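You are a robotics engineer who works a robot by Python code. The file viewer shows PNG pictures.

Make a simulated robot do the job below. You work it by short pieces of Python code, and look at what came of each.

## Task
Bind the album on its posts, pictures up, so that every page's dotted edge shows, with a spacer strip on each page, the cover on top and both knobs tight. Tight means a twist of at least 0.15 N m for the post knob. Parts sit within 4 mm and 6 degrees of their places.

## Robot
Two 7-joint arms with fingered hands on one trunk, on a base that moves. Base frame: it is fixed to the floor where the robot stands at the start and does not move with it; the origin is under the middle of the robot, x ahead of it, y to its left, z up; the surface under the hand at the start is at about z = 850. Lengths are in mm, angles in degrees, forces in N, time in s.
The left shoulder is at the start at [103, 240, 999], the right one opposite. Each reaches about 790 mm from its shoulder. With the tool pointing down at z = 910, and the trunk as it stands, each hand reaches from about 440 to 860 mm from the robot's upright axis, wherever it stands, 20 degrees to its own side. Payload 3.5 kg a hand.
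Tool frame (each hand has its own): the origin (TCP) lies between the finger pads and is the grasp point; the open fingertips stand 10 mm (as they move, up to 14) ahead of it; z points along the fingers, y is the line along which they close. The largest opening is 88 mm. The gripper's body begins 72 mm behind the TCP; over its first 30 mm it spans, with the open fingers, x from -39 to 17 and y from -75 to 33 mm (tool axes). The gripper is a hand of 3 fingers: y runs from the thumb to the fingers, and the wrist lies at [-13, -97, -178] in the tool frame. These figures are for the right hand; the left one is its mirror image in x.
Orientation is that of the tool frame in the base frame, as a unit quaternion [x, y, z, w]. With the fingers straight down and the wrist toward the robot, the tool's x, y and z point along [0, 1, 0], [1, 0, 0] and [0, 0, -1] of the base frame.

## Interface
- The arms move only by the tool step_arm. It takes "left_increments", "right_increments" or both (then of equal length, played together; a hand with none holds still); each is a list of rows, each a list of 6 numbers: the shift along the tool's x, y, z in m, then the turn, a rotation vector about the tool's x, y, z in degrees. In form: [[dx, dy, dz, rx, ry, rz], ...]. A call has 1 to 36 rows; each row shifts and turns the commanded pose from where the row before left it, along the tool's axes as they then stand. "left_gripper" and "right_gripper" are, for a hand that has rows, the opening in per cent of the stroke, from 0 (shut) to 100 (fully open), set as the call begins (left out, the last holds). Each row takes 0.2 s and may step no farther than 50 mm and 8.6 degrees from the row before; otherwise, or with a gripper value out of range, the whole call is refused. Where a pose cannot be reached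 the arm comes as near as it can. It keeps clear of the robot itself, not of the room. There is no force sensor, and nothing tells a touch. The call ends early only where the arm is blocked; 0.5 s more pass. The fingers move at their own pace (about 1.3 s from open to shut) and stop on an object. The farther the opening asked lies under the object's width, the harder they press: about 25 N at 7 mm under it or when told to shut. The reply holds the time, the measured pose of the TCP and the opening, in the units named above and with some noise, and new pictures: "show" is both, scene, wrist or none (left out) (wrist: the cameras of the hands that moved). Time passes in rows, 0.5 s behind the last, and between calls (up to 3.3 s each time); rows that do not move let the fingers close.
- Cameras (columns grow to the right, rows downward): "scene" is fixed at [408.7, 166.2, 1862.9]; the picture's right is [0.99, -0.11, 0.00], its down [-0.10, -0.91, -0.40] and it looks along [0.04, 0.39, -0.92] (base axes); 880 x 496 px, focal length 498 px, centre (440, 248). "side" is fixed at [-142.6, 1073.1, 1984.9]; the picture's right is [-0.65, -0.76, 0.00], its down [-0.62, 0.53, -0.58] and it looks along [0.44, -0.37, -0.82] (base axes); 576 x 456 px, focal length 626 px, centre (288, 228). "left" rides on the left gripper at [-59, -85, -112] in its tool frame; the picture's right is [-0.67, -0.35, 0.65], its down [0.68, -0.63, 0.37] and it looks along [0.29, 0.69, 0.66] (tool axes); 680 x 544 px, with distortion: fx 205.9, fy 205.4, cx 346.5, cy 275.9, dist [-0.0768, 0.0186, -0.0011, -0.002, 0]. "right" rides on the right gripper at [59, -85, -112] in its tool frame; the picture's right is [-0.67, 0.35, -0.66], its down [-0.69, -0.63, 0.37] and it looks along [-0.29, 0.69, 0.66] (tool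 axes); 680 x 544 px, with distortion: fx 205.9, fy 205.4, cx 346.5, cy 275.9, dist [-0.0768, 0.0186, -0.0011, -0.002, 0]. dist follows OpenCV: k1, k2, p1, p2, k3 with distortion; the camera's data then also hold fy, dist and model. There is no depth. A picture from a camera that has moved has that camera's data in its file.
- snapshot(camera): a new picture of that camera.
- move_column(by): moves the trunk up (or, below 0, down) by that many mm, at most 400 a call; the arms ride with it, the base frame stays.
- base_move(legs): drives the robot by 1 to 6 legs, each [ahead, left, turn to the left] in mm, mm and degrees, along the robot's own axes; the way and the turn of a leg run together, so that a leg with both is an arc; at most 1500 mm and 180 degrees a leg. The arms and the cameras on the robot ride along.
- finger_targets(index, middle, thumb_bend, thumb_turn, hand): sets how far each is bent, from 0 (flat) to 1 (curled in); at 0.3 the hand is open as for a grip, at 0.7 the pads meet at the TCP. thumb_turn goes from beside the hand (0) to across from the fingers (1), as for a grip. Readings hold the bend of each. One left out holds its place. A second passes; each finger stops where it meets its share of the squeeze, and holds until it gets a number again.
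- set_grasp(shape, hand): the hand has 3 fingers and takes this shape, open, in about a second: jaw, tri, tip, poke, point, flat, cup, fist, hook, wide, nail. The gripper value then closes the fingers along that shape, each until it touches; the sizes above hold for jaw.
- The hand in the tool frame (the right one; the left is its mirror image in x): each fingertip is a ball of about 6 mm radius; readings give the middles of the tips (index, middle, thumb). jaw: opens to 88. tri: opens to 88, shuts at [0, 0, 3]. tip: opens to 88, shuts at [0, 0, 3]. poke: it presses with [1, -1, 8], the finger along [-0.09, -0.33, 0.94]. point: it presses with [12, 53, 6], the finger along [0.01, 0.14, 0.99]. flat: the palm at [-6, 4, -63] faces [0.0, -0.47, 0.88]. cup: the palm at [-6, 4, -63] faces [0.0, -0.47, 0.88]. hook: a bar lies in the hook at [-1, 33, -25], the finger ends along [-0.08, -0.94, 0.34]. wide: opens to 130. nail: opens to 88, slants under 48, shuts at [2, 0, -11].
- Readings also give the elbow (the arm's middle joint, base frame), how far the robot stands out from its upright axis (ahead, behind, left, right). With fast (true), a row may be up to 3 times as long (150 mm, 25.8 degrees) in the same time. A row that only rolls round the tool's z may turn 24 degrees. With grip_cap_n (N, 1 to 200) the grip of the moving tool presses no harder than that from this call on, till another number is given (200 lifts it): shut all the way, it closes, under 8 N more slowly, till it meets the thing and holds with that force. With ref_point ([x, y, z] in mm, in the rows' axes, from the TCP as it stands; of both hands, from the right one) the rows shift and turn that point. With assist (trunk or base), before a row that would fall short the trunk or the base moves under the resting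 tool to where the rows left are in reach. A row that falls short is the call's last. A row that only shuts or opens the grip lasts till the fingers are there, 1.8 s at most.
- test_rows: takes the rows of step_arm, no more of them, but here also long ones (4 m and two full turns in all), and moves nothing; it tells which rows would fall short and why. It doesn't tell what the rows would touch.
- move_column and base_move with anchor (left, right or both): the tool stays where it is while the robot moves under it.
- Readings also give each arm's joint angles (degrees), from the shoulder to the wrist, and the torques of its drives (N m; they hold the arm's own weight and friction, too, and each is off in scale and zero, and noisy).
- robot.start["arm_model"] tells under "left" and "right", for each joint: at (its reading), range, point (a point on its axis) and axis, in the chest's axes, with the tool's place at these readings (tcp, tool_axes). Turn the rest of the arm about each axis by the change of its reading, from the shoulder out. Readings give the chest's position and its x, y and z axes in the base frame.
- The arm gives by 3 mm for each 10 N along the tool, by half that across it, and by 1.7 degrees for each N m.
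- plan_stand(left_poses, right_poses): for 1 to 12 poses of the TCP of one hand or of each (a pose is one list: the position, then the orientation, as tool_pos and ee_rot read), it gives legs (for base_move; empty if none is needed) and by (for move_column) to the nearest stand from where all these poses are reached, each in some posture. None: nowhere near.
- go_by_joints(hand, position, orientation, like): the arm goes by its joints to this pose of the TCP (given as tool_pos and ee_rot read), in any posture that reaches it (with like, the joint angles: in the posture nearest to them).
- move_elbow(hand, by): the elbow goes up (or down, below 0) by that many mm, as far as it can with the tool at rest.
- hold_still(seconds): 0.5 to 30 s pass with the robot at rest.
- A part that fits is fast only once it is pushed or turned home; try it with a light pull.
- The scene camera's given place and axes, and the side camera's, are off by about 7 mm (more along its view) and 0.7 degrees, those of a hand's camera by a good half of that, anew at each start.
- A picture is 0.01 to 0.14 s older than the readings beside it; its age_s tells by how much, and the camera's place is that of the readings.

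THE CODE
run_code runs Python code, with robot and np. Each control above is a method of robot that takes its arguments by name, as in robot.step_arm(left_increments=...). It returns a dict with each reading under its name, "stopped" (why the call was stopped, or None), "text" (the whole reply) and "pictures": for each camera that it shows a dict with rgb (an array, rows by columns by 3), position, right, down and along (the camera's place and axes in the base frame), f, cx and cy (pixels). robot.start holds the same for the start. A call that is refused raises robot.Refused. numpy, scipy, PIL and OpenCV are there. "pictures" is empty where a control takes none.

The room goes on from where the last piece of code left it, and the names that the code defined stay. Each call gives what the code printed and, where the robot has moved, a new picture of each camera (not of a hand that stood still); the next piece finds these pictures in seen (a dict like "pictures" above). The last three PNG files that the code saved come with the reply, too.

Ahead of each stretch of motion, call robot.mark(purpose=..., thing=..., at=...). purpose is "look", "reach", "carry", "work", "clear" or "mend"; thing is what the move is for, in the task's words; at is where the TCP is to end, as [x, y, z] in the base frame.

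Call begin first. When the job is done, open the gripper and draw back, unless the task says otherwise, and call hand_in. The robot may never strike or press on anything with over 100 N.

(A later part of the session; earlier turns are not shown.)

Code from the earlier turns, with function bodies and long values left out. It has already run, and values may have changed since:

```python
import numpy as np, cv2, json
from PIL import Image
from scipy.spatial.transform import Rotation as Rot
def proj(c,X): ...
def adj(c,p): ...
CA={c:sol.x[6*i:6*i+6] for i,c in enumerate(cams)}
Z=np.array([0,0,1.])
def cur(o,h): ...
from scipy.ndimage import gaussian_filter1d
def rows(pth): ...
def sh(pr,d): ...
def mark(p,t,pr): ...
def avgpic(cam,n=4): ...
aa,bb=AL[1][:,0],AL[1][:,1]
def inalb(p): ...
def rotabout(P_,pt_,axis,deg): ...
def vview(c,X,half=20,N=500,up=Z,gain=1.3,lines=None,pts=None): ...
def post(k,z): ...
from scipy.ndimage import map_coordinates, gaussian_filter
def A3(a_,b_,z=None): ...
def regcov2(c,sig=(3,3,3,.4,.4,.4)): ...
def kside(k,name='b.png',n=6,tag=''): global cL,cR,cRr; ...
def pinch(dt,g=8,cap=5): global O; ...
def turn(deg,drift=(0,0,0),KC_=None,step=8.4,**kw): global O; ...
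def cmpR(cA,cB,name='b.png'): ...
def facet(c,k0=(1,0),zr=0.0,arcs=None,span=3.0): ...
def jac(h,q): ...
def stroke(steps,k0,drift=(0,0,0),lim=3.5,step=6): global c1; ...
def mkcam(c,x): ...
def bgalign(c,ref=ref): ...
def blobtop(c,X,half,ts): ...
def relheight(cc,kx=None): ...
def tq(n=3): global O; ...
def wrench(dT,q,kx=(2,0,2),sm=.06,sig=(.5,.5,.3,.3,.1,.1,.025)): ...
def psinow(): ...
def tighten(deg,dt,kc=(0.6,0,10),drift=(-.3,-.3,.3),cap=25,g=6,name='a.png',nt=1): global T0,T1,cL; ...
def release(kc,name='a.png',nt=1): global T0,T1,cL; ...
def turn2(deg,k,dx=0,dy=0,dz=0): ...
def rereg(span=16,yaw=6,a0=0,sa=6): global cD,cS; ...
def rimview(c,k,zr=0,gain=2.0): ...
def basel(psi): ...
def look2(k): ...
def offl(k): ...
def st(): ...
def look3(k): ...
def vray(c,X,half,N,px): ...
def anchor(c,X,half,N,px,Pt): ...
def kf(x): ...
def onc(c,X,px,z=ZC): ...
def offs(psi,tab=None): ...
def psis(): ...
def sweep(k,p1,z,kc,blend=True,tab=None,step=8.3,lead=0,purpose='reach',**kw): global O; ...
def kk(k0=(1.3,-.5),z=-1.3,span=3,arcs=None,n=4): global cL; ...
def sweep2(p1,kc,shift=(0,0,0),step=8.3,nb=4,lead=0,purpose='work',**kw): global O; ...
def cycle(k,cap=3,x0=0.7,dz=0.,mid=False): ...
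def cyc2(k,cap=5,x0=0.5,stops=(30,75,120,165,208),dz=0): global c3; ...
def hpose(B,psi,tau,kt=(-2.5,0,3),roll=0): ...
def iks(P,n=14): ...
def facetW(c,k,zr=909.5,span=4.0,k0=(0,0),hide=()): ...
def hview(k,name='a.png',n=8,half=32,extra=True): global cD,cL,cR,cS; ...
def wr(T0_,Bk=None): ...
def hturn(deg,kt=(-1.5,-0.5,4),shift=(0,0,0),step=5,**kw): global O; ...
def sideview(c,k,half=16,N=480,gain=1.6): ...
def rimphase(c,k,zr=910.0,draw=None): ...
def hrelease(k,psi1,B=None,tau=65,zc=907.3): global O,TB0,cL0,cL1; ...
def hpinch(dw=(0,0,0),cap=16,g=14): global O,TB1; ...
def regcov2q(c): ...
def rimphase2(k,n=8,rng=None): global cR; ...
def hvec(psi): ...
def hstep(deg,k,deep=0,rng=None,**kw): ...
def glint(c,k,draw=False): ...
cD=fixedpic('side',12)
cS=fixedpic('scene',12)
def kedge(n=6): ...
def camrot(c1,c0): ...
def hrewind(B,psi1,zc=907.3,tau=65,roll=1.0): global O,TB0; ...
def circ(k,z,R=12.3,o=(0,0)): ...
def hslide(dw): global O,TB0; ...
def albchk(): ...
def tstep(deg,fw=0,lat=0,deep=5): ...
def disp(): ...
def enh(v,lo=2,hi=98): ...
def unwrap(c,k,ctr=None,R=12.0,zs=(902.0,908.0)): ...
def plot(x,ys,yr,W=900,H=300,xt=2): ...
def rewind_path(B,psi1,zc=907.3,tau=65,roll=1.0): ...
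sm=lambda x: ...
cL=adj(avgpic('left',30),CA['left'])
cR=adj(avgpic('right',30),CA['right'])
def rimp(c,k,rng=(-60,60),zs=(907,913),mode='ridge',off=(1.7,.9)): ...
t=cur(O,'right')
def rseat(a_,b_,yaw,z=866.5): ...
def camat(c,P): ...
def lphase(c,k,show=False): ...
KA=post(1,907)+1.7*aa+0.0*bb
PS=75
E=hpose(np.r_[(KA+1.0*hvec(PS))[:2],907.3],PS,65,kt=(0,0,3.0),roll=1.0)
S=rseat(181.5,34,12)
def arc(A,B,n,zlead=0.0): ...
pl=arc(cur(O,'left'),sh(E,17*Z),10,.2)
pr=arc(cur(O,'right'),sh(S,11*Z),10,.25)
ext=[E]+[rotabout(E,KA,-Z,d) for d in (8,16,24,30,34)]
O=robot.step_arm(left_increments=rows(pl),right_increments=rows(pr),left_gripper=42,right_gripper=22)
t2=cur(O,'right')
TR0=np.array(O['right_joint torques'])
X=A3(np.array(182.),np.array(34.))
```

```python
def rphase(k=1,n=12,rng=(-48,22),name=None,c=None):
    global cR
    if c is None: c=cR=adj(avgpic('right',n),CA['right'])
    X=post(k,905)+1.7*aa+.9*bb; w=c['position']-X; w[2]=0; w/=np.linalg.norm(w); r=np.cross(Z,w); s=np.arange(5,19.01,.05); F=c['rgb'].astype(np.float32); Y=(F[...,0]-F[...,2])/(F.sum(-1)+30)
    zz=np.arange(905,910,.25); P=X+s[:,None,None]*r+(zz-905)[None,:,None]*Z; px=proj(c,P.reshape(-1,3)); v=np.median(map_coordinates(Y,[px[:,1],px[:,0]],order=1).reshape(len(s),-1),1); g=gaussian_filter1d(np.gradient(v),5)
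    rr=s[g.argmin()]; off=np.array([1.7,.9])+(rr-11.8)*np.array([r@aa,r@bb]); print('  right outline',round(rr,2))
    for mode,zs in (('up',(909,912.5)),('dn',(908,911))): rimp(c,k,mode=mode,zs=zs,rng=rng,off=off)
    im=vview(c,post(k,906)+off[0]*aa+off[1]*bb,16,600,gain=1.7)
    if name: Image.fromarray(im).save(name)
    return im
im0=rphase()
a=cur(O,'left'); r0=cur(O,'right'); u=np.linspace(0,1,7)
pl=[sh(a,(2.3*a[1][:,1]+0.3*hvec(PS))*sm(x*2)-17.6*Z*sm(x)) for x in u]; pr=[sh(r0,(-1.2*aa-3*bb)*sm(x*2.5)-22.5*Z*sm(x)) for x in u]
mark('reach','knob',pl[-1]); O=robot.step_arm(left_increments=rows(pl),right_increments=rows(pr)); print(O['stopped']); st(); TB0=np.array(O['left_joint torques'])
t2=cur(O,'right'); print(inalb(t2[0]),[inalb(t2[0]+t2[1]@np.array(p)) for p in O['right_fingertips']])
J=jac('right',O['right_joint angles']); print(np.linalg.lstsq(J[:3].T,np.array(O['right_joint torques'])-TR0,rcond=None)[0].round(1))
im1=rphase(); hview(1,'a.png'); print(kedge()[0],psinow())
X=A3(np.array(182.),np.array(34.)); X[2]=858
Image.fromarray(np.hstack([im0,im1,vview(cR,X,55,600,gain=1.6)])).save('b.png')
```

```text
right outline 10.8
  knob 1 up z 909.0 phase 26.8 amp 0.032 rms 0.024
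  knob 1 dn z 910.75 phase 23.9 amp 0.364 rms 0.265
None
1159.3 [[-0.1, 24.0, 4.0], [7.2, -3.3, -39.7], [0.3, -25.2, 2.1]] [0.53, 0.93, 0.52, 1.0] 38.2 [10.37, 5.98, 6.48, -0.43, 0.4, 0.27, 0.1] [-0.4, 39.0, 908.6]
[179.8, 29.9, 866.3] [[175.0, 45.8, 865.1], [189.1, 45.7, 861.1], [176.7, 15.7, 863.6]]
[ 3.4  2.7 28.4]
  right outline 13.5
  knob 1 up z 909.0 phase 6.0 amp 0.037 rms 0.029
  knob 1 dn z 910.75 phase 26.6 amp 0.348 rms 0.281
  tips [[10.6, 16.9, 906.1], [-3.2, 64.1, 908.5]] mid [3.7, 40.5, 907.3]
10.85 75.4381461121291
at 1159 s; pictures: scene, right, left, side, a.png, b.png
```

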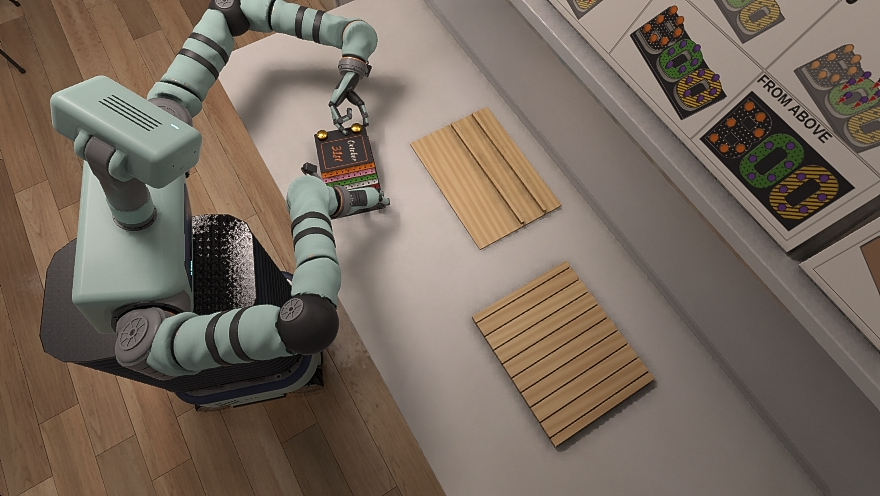

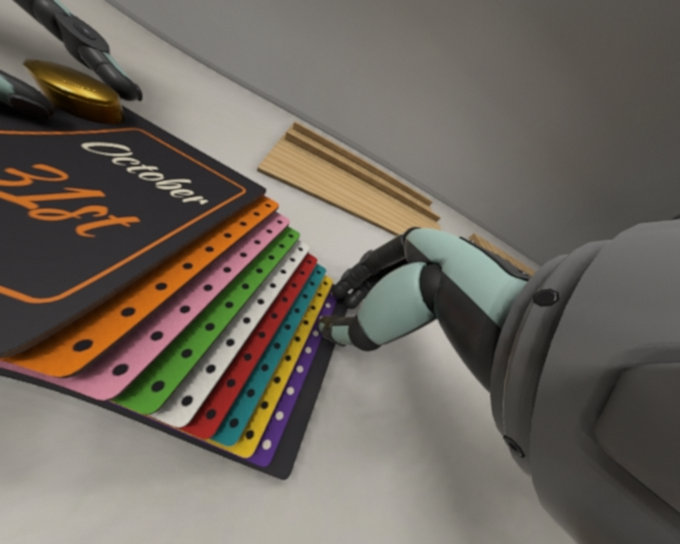

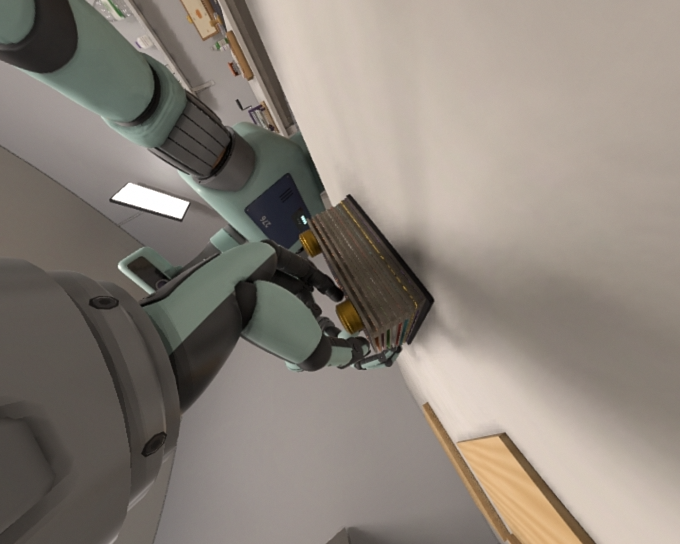

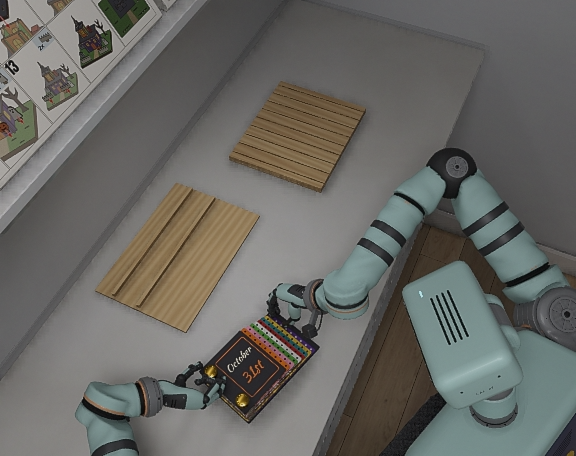

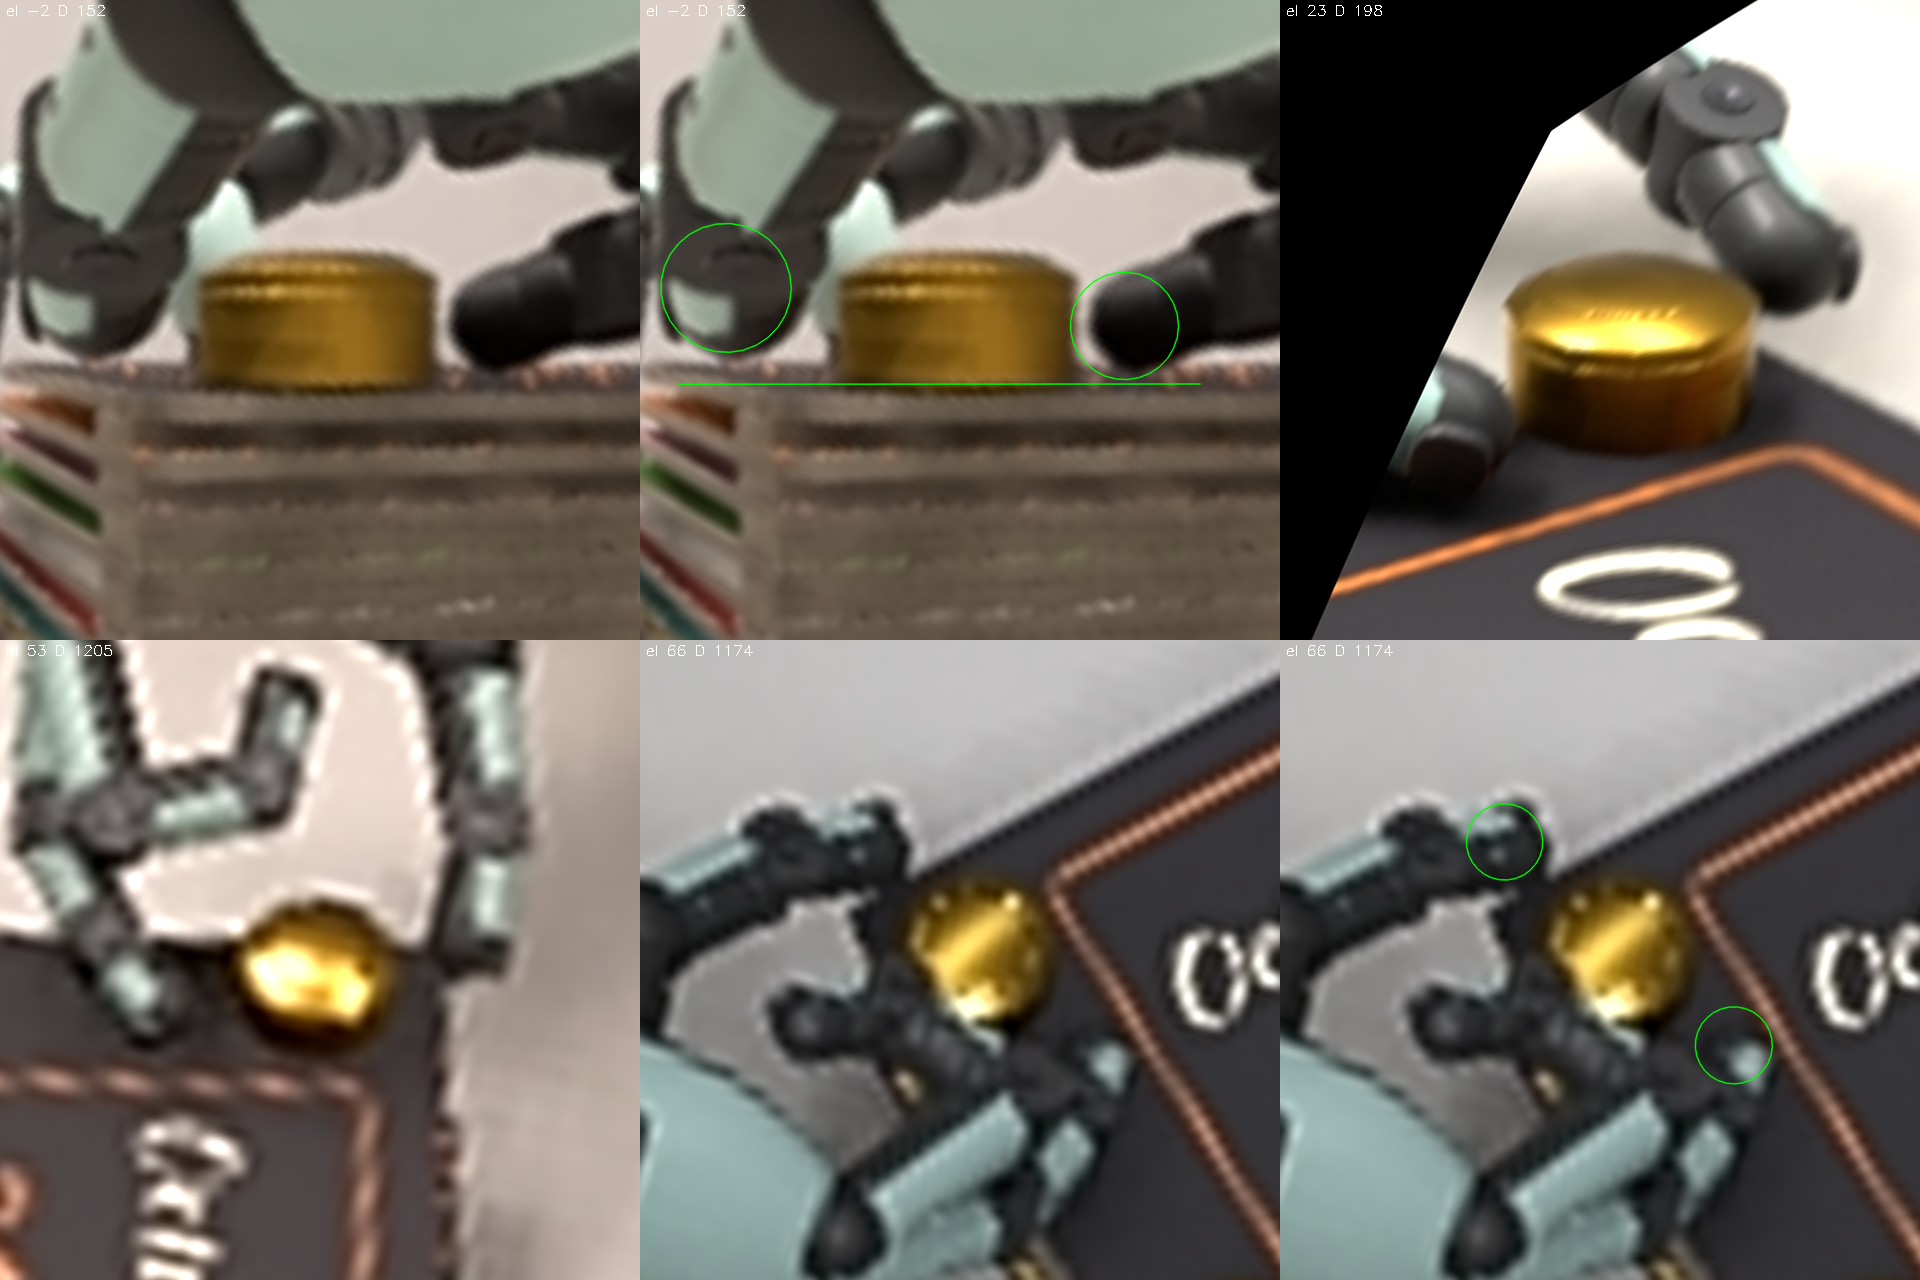

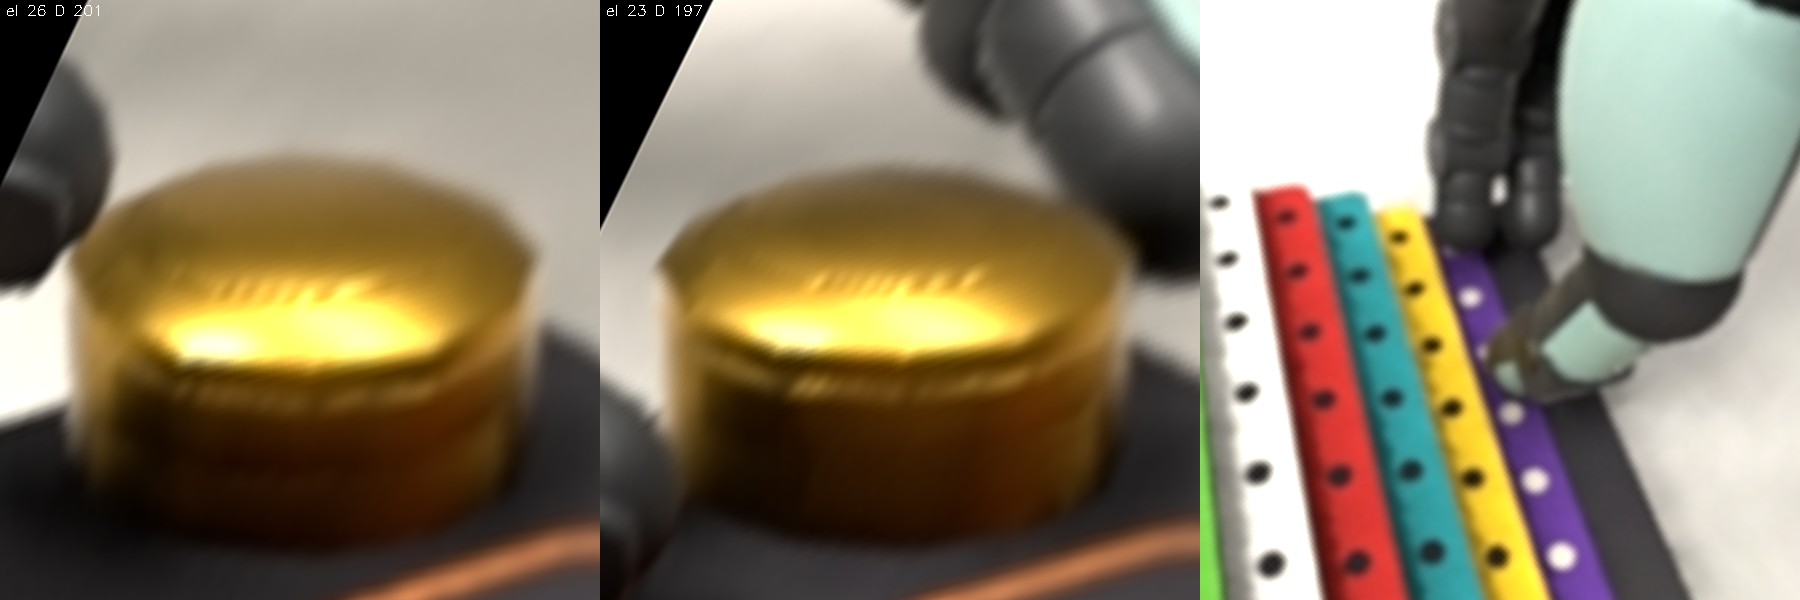

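```python
def rphase(k=1,n=10,rng=(-45,25),c=None):
    global cR
    if c is None: c=cR=adj(avgpic('right',n),CA['right'])
    X=post(k,905)+1.7*aa+.9*bb; w=c['position']-X; w[2]=0; w/=np.linalg.norm(w); r=np.cross(Z,w); s=np.arange(5,19.01,.05); F=c['rgb'].astype(np.float32); Y=(F[...,0]-F[...,2])/(F.sum(-1)+30)
    zz=np.arange(903.5,908.5,.25); P=X+s[:,None,None]*r+(zz-905)[None,:,None]*Z; px=proj(c,P.reshape(-1,3)); v=np.median(map_coordinates(Y,[px[:,1],px[:,0]],order=1).reshape(len(s),-1),1); g=gaussian_filter1d(np.gradient(v),5)
    rr=s[g.argmin()]; off=np.array([1.7,.9])+(rr-11.8)*np.array([r@aa,r@bb]); print('  right outline',round(rr,2),end='')
    rimp(c,k,mode='up',zs=(906,912.5),rng=rng,off=off)
    return vview(c,post(k,906)+off[0]*aa+off[1]*bb,16,480,gain=1.7)
def tstep(deg,fw=0,lat=0,deep=5):
    tp=np.array(O['left_fingertips']); p=psinow()+deg/2; y=cur(O,'left')[1][:,1]
    hturn(deg,kt=(tp[0]+tp[2])/2-np.array([.42,0,.9])*deep,shift=fw*hvec(p)+lat*y); tp=np.array(O['left_fingertips']); x=wr(TB0)
    print('  tips apart',np.linalg.norm(tp[0]-tp[2]).round(1),'kedge',kedge()[0]); return np.linalg.norm(tp[0]-tp[2]),x[:3]@hvec(psinow())
IM=[rphase()]; rphase()
hpinch((0,0,0),cap=30,g=10); tp=np.array(O['left_fingertips']); k0=kedge()[0]; print('apart',np.linalg.norm(tp[0]-tp[2]).round(1),k0); IM.append(rphase(rng=(-45,10)))
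if 10<k0<15.5:
    for i in range(2):
        ke=kedge()[0]; d,al=tstep(8.5,fw=(-0.6 if ke>14 else 0),lat=0,deep=2+max(0,(ke-11.8)*1.4)); ke=kedge()[0]; IM.append(rphase(rng=(-45,15)))
        if d<24 or ke<10 or ke>16.3: print('stop'); break
Image.fromarray(np.hstack(IM)).save('b.png'); hview(1,'a.png')
```

```text
right outline 13.1  knob 1 up z 908.0 phase 3.2 amp 0.091 rms 0.034
  right outline 13.1  knob 1 up z 908.0 phase 3.3 amp 0.092 rms 0.033
1161.8 [[-0.6, 17.2, 3.8], [6.7, -3.2, -46.1], [1.4, -17.1, 3.0]] [0.59, 0.98, 0.62, 1.0] 15.8 [10.52, 7.01, 6.61, 0.33, 0.72, 0.77, 0.11] [-0.2, 38.7, 907.8]
  hand pushes: along -1.5 y 2.3 up 1.7 | cw twist -0.058 dT [0.15 1.03 0.13 0.76 0.32 0.5  0.01] resid [-0.17  0.63 -0.19  0.24  0.03 -0.03 -0.01]
apart 34.4 12.6
  right outline 11.25  knob 1 up z 908.25 phase 1.4 amp 0.155 rms 0.030
None psi 83.6
1162.7 [[0.4, 17.9, 4.3], [7.7, -1.9, -49.0], [-0.4, -15.4, 2.9]] [0.58, 1.0, 0.62, 1.0] 16.2 [12.45, 7.79, 7.07, -0.58, 0.87, 1.22, 0.05] [2.0, 37.9, 909.1]
  hand pushes: along -4.8 y 1.9 up 4.7 | cw twist 0.153 dT [ 2.08  1.81  0.59 -0.15  0.47  0.95 -0.05] resid [ 1.03 -0.1  -0.38 -0.05 -0.01  0.01  0.  ]
  tips apart 33.3 kedge 15.05
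  right outline 9.5  knob 1 up z 908.25 phase 4.9 amp 0.072 rms 0.028
None psi 92.0
1163.6 [[0.4, 17.9, 4.3], [7.7, -1.9, -49.0], [-2.0, -15.6, 2.1]] [0.58, 1.0, 0.62, 1.0] 16.2 [12.67, 9.5, 6.16, -1.87, 0.22, 1.08, 0.11] [3.5, 37.1, 908.9]
  hand pushes: along -9.9 y 0.9 up 4.3 | cw twist 0.32 dT [ 2.3   3.52 -0.32 -1.44 -0.18  0.81  0.01] resid [ 1.88 -0.34 -0.71 -0.15 -0.02  0.02  0.  ]
  tips apart 33.7 kedge 16.8
  right outline 8.3  knob 1 up z 908.25 phase 6.0 amp 0.092 rms 0.030
stop
  tips [[8.0, 20.9, 907.6], [6.2, 54.5, 907.0]] mid [7.1, 37.7, 907.3]
at 1164 s; pictures: scene, left, side, b.png, a.png
```

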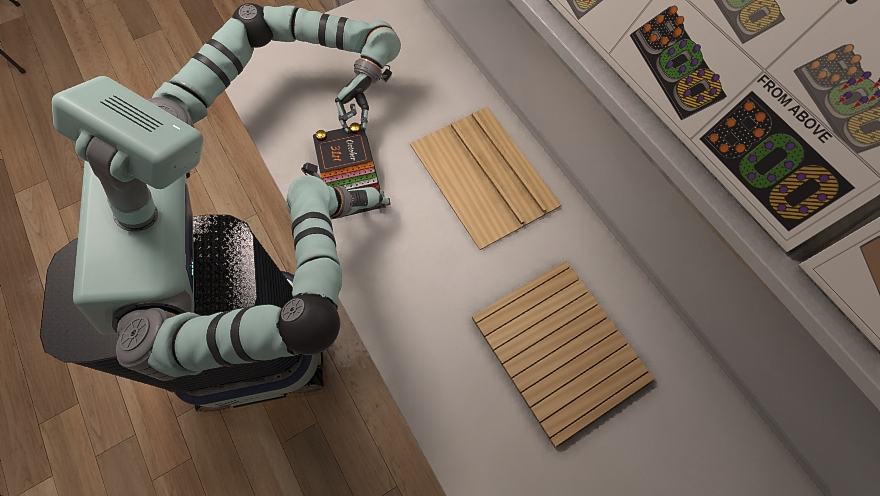

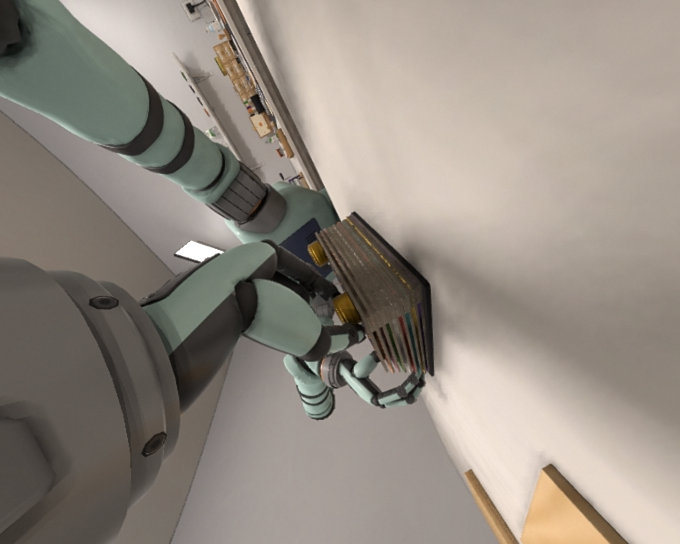

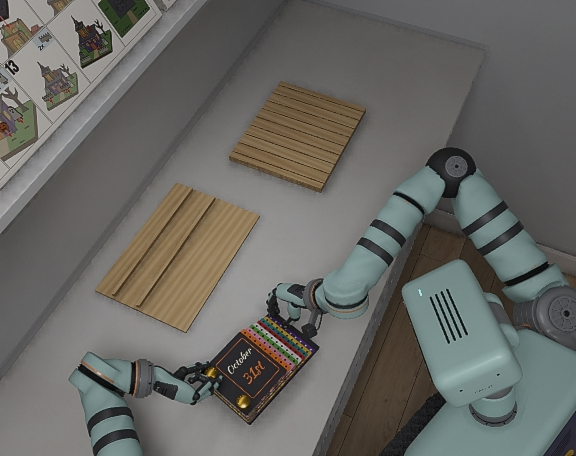

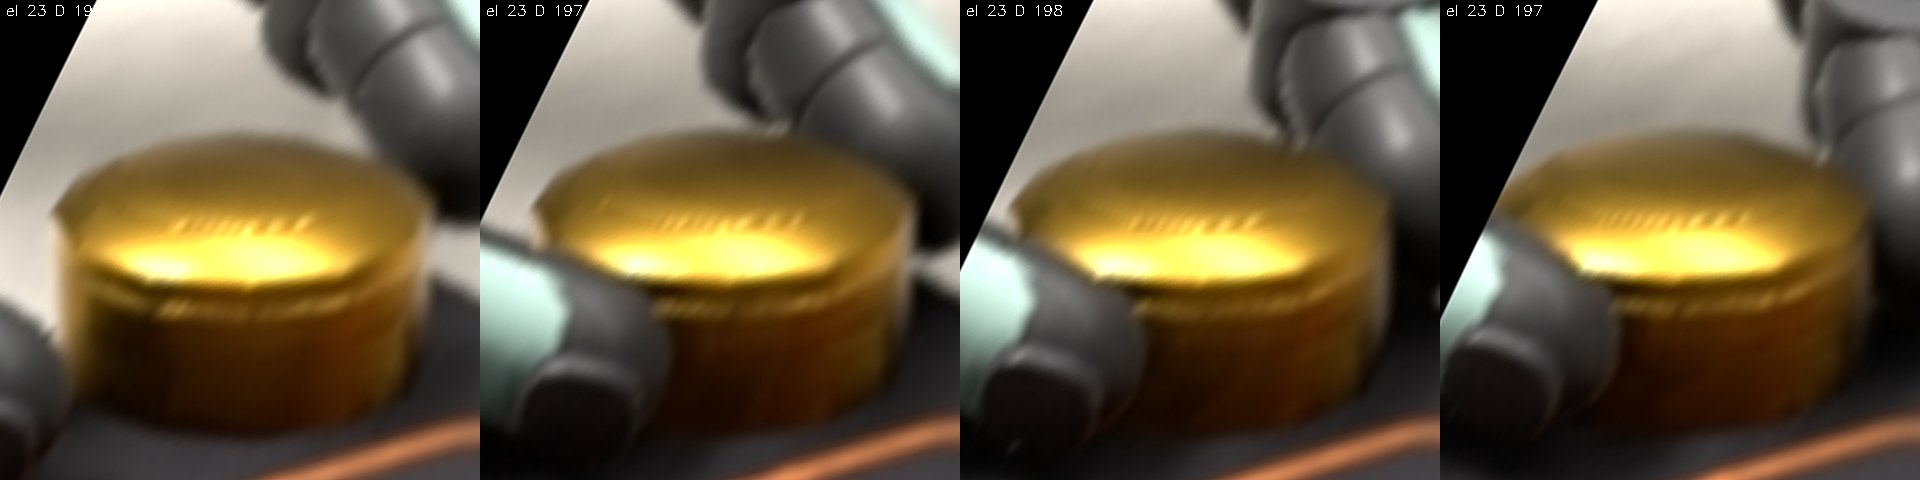

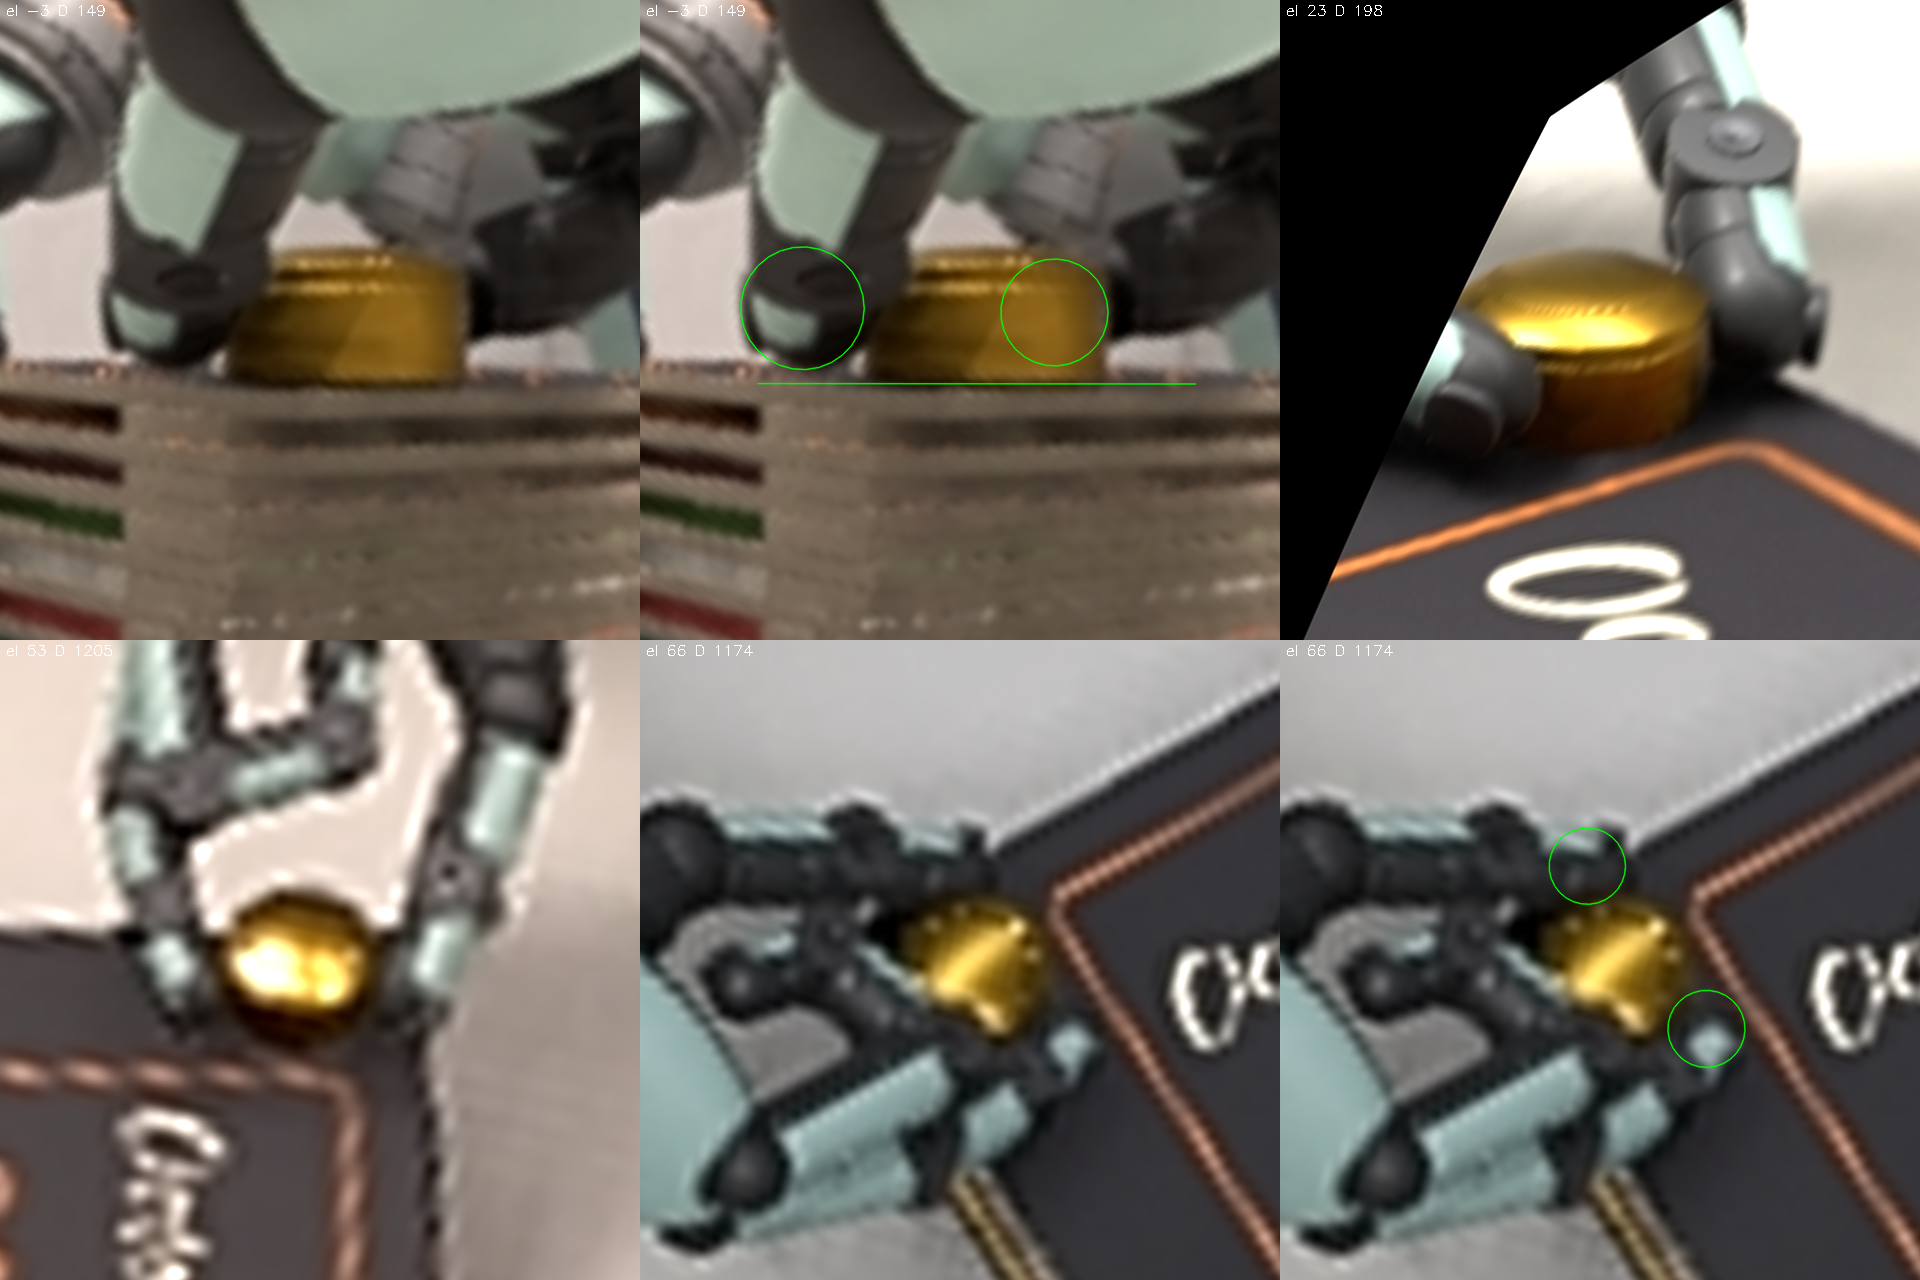

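```python
hrelease(1,None); print(camrot(cL1,cL0))
rereg(span=8,yaw=3,sa=4); disp()
IM=[rphase(),rphase()]
hview(1,'a.png'); Image.fromarray(IM[0]).save('b.png')
```

```text
t=1165.4 None [637.6  683.03 907.6 ] open 35.9 [[-0.3, 24.2, 3.1], [7.1, -1.9, -38.5], [-0.2, -25.6, 3.2]] [0.53, 0.93, 0.55, 1.0]
  hand pushes: along -8.9 y 0.5 up 3.8 | cw twist 0.207 dT [ 1.02  3.07  0.03 -1.59 -0.17  0.66  0.03] resid [ 0.67 -0.48 -0.31 -0.25 -0.01  0.03  0.  ]
  released tcp [0.2, 36.1, 907.6]
(array([-0.08,  0.05,  0.24]), np.float64(0.03677123533418715))
album moved [-1.22 -3.08  0.78] score 1929 posts mid [600.5 695.7   0. ] from start 34.4 yaw 2.1
    posts [-33.8  -6.2] 34.4
    centre [-33.8  -2.9] 33.9
    end [-33.7   0.7] 33.7
    corner A [-36.   -6.6] 36.6
    corner B [-31.7  -6.7] 32.4
  right outline 11.6  knob 1 up z 908.0 phase 8.4 amp 0.071 rms 0.028
  right outline 11.55  knob 1 up z 908.0 phase 8.1 amp 0.075 rms 0.027
  tips [[4.1, 16.7, 906.6], [6.8, 66.4, 907.5]] mid [5.5, 41.5, 907.0]
at 1165 s; pictures: scene, left, side, a.png, b.png
```

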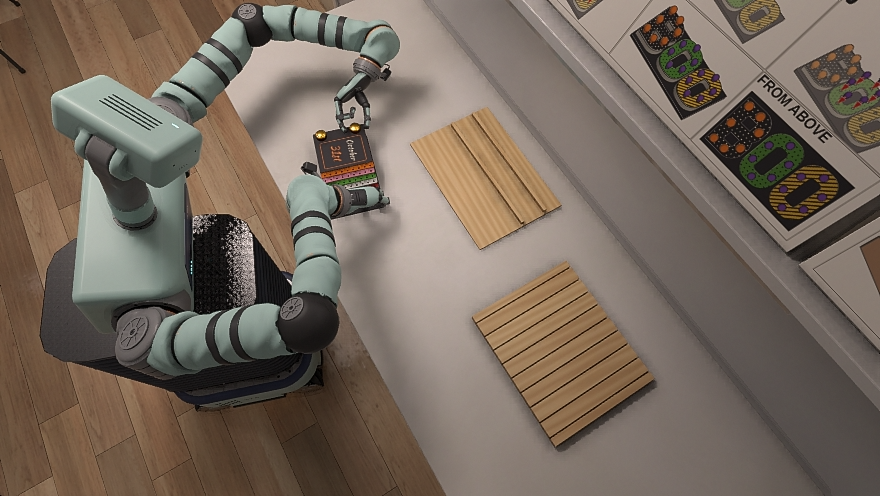

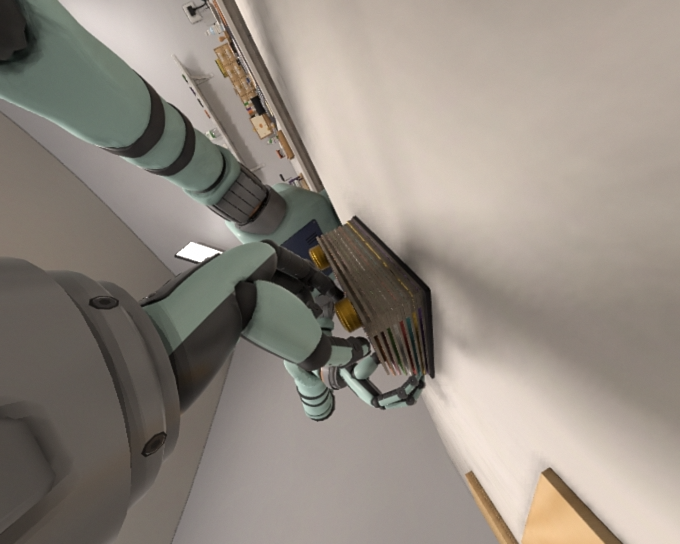

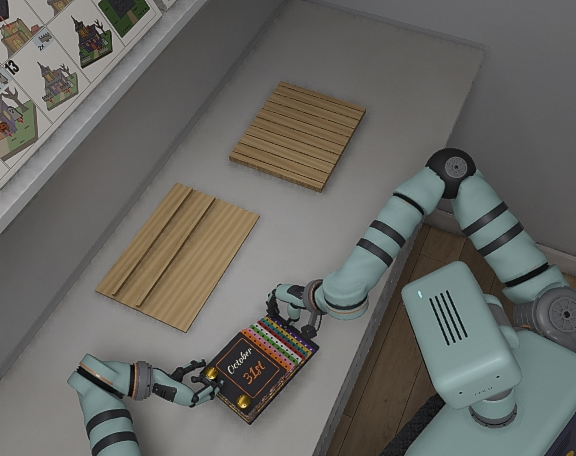

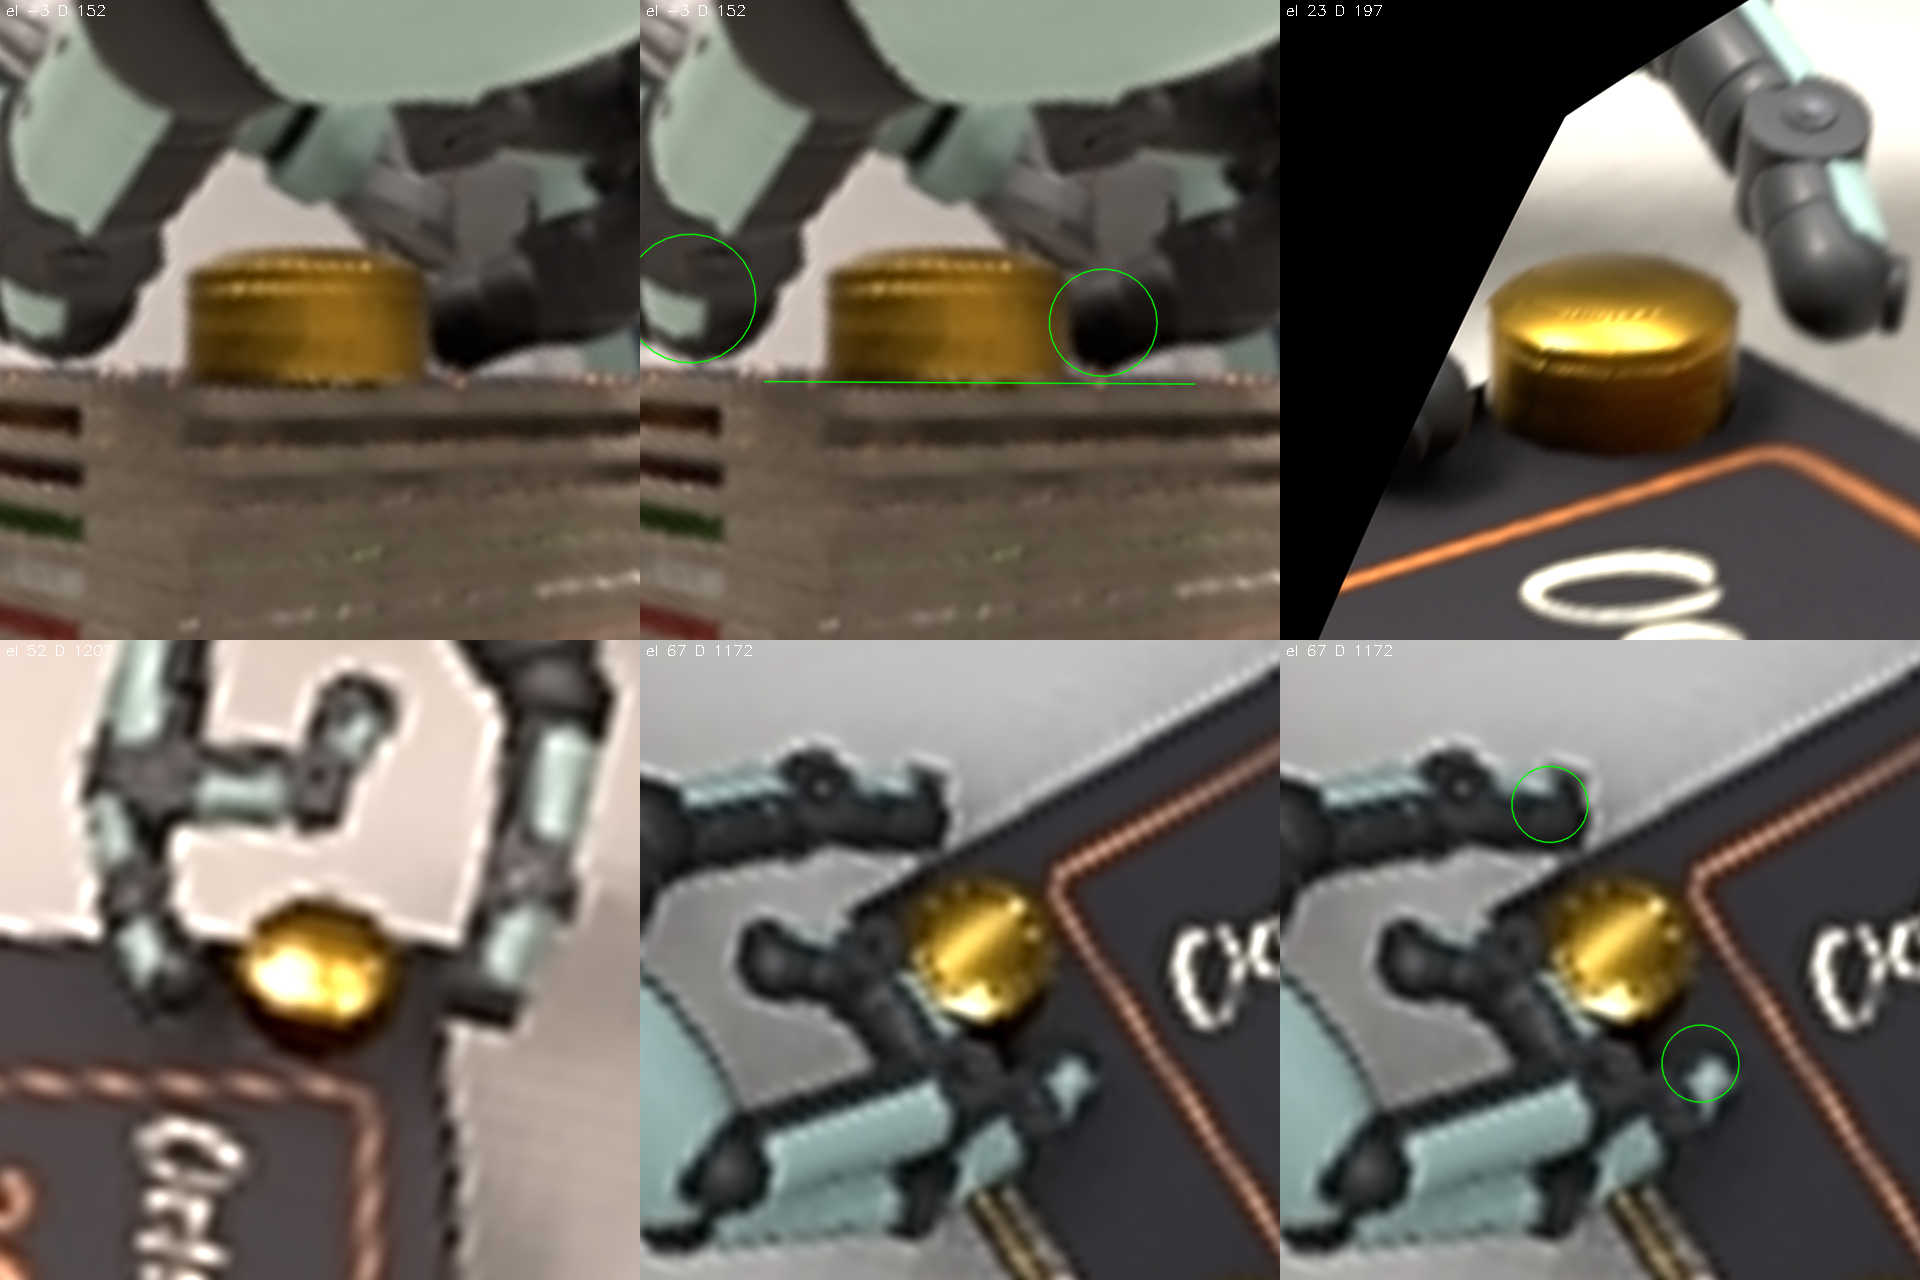

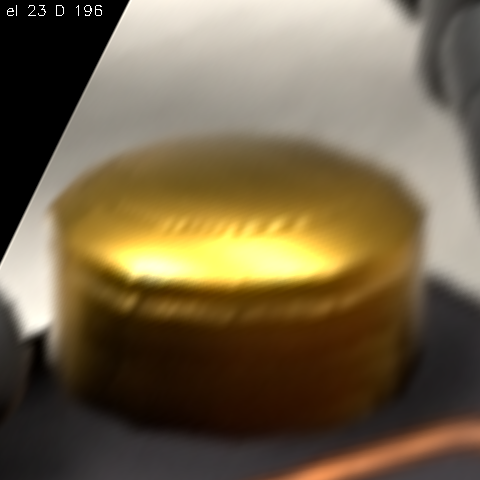

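```python
a=cur(O,'left'); K=post(1,907)+2.5*aa-1.9*bb; p0=psinow()
E=sh(rotabout(a,K,-Z,84-p0),-2.0*hvec(84)+1.2*a[1][:,1]); Rv=Rot.from_matrix(E[1]@a[1].T).as_rotvec()
pl=[(a[0]+(E[0]-a[0])*x+1.2*np.sin(np.pi*x)*Z,Rot.from_rotvec(Rv*x).as_matrix()@a[1]) for x in (0,.3,.7,1)]
mark('reach','knob',pl[-1]); O=robot.step_arm(left_increments=rows(pl)); st(); TB0=np.array(O['left_joint torques'])
ko=kedge()[0]; print(ko,psinow()); hview(1,'a.png')
```

```text
1166.3 [[-0.3, 24.2, 3.1], [7.1, -1.9, -38.5], [-0.2, -25.6, 3.2]] [0.53, 0.93, 0.55, 1.0] 35.9 [10.86, 6.47, 6.1, -0.35, 0.44, 0.38, 0.06] [-0.1, 37.9, 908.4]
10.85 84.23459704696953
  tips [[6.1, 14.1, 907.2], [1.3, 63.7, 908.4]] mid [3.7, 38.9, 907.8]
at 1166 s; pictures: scene, left, side, a.png
```

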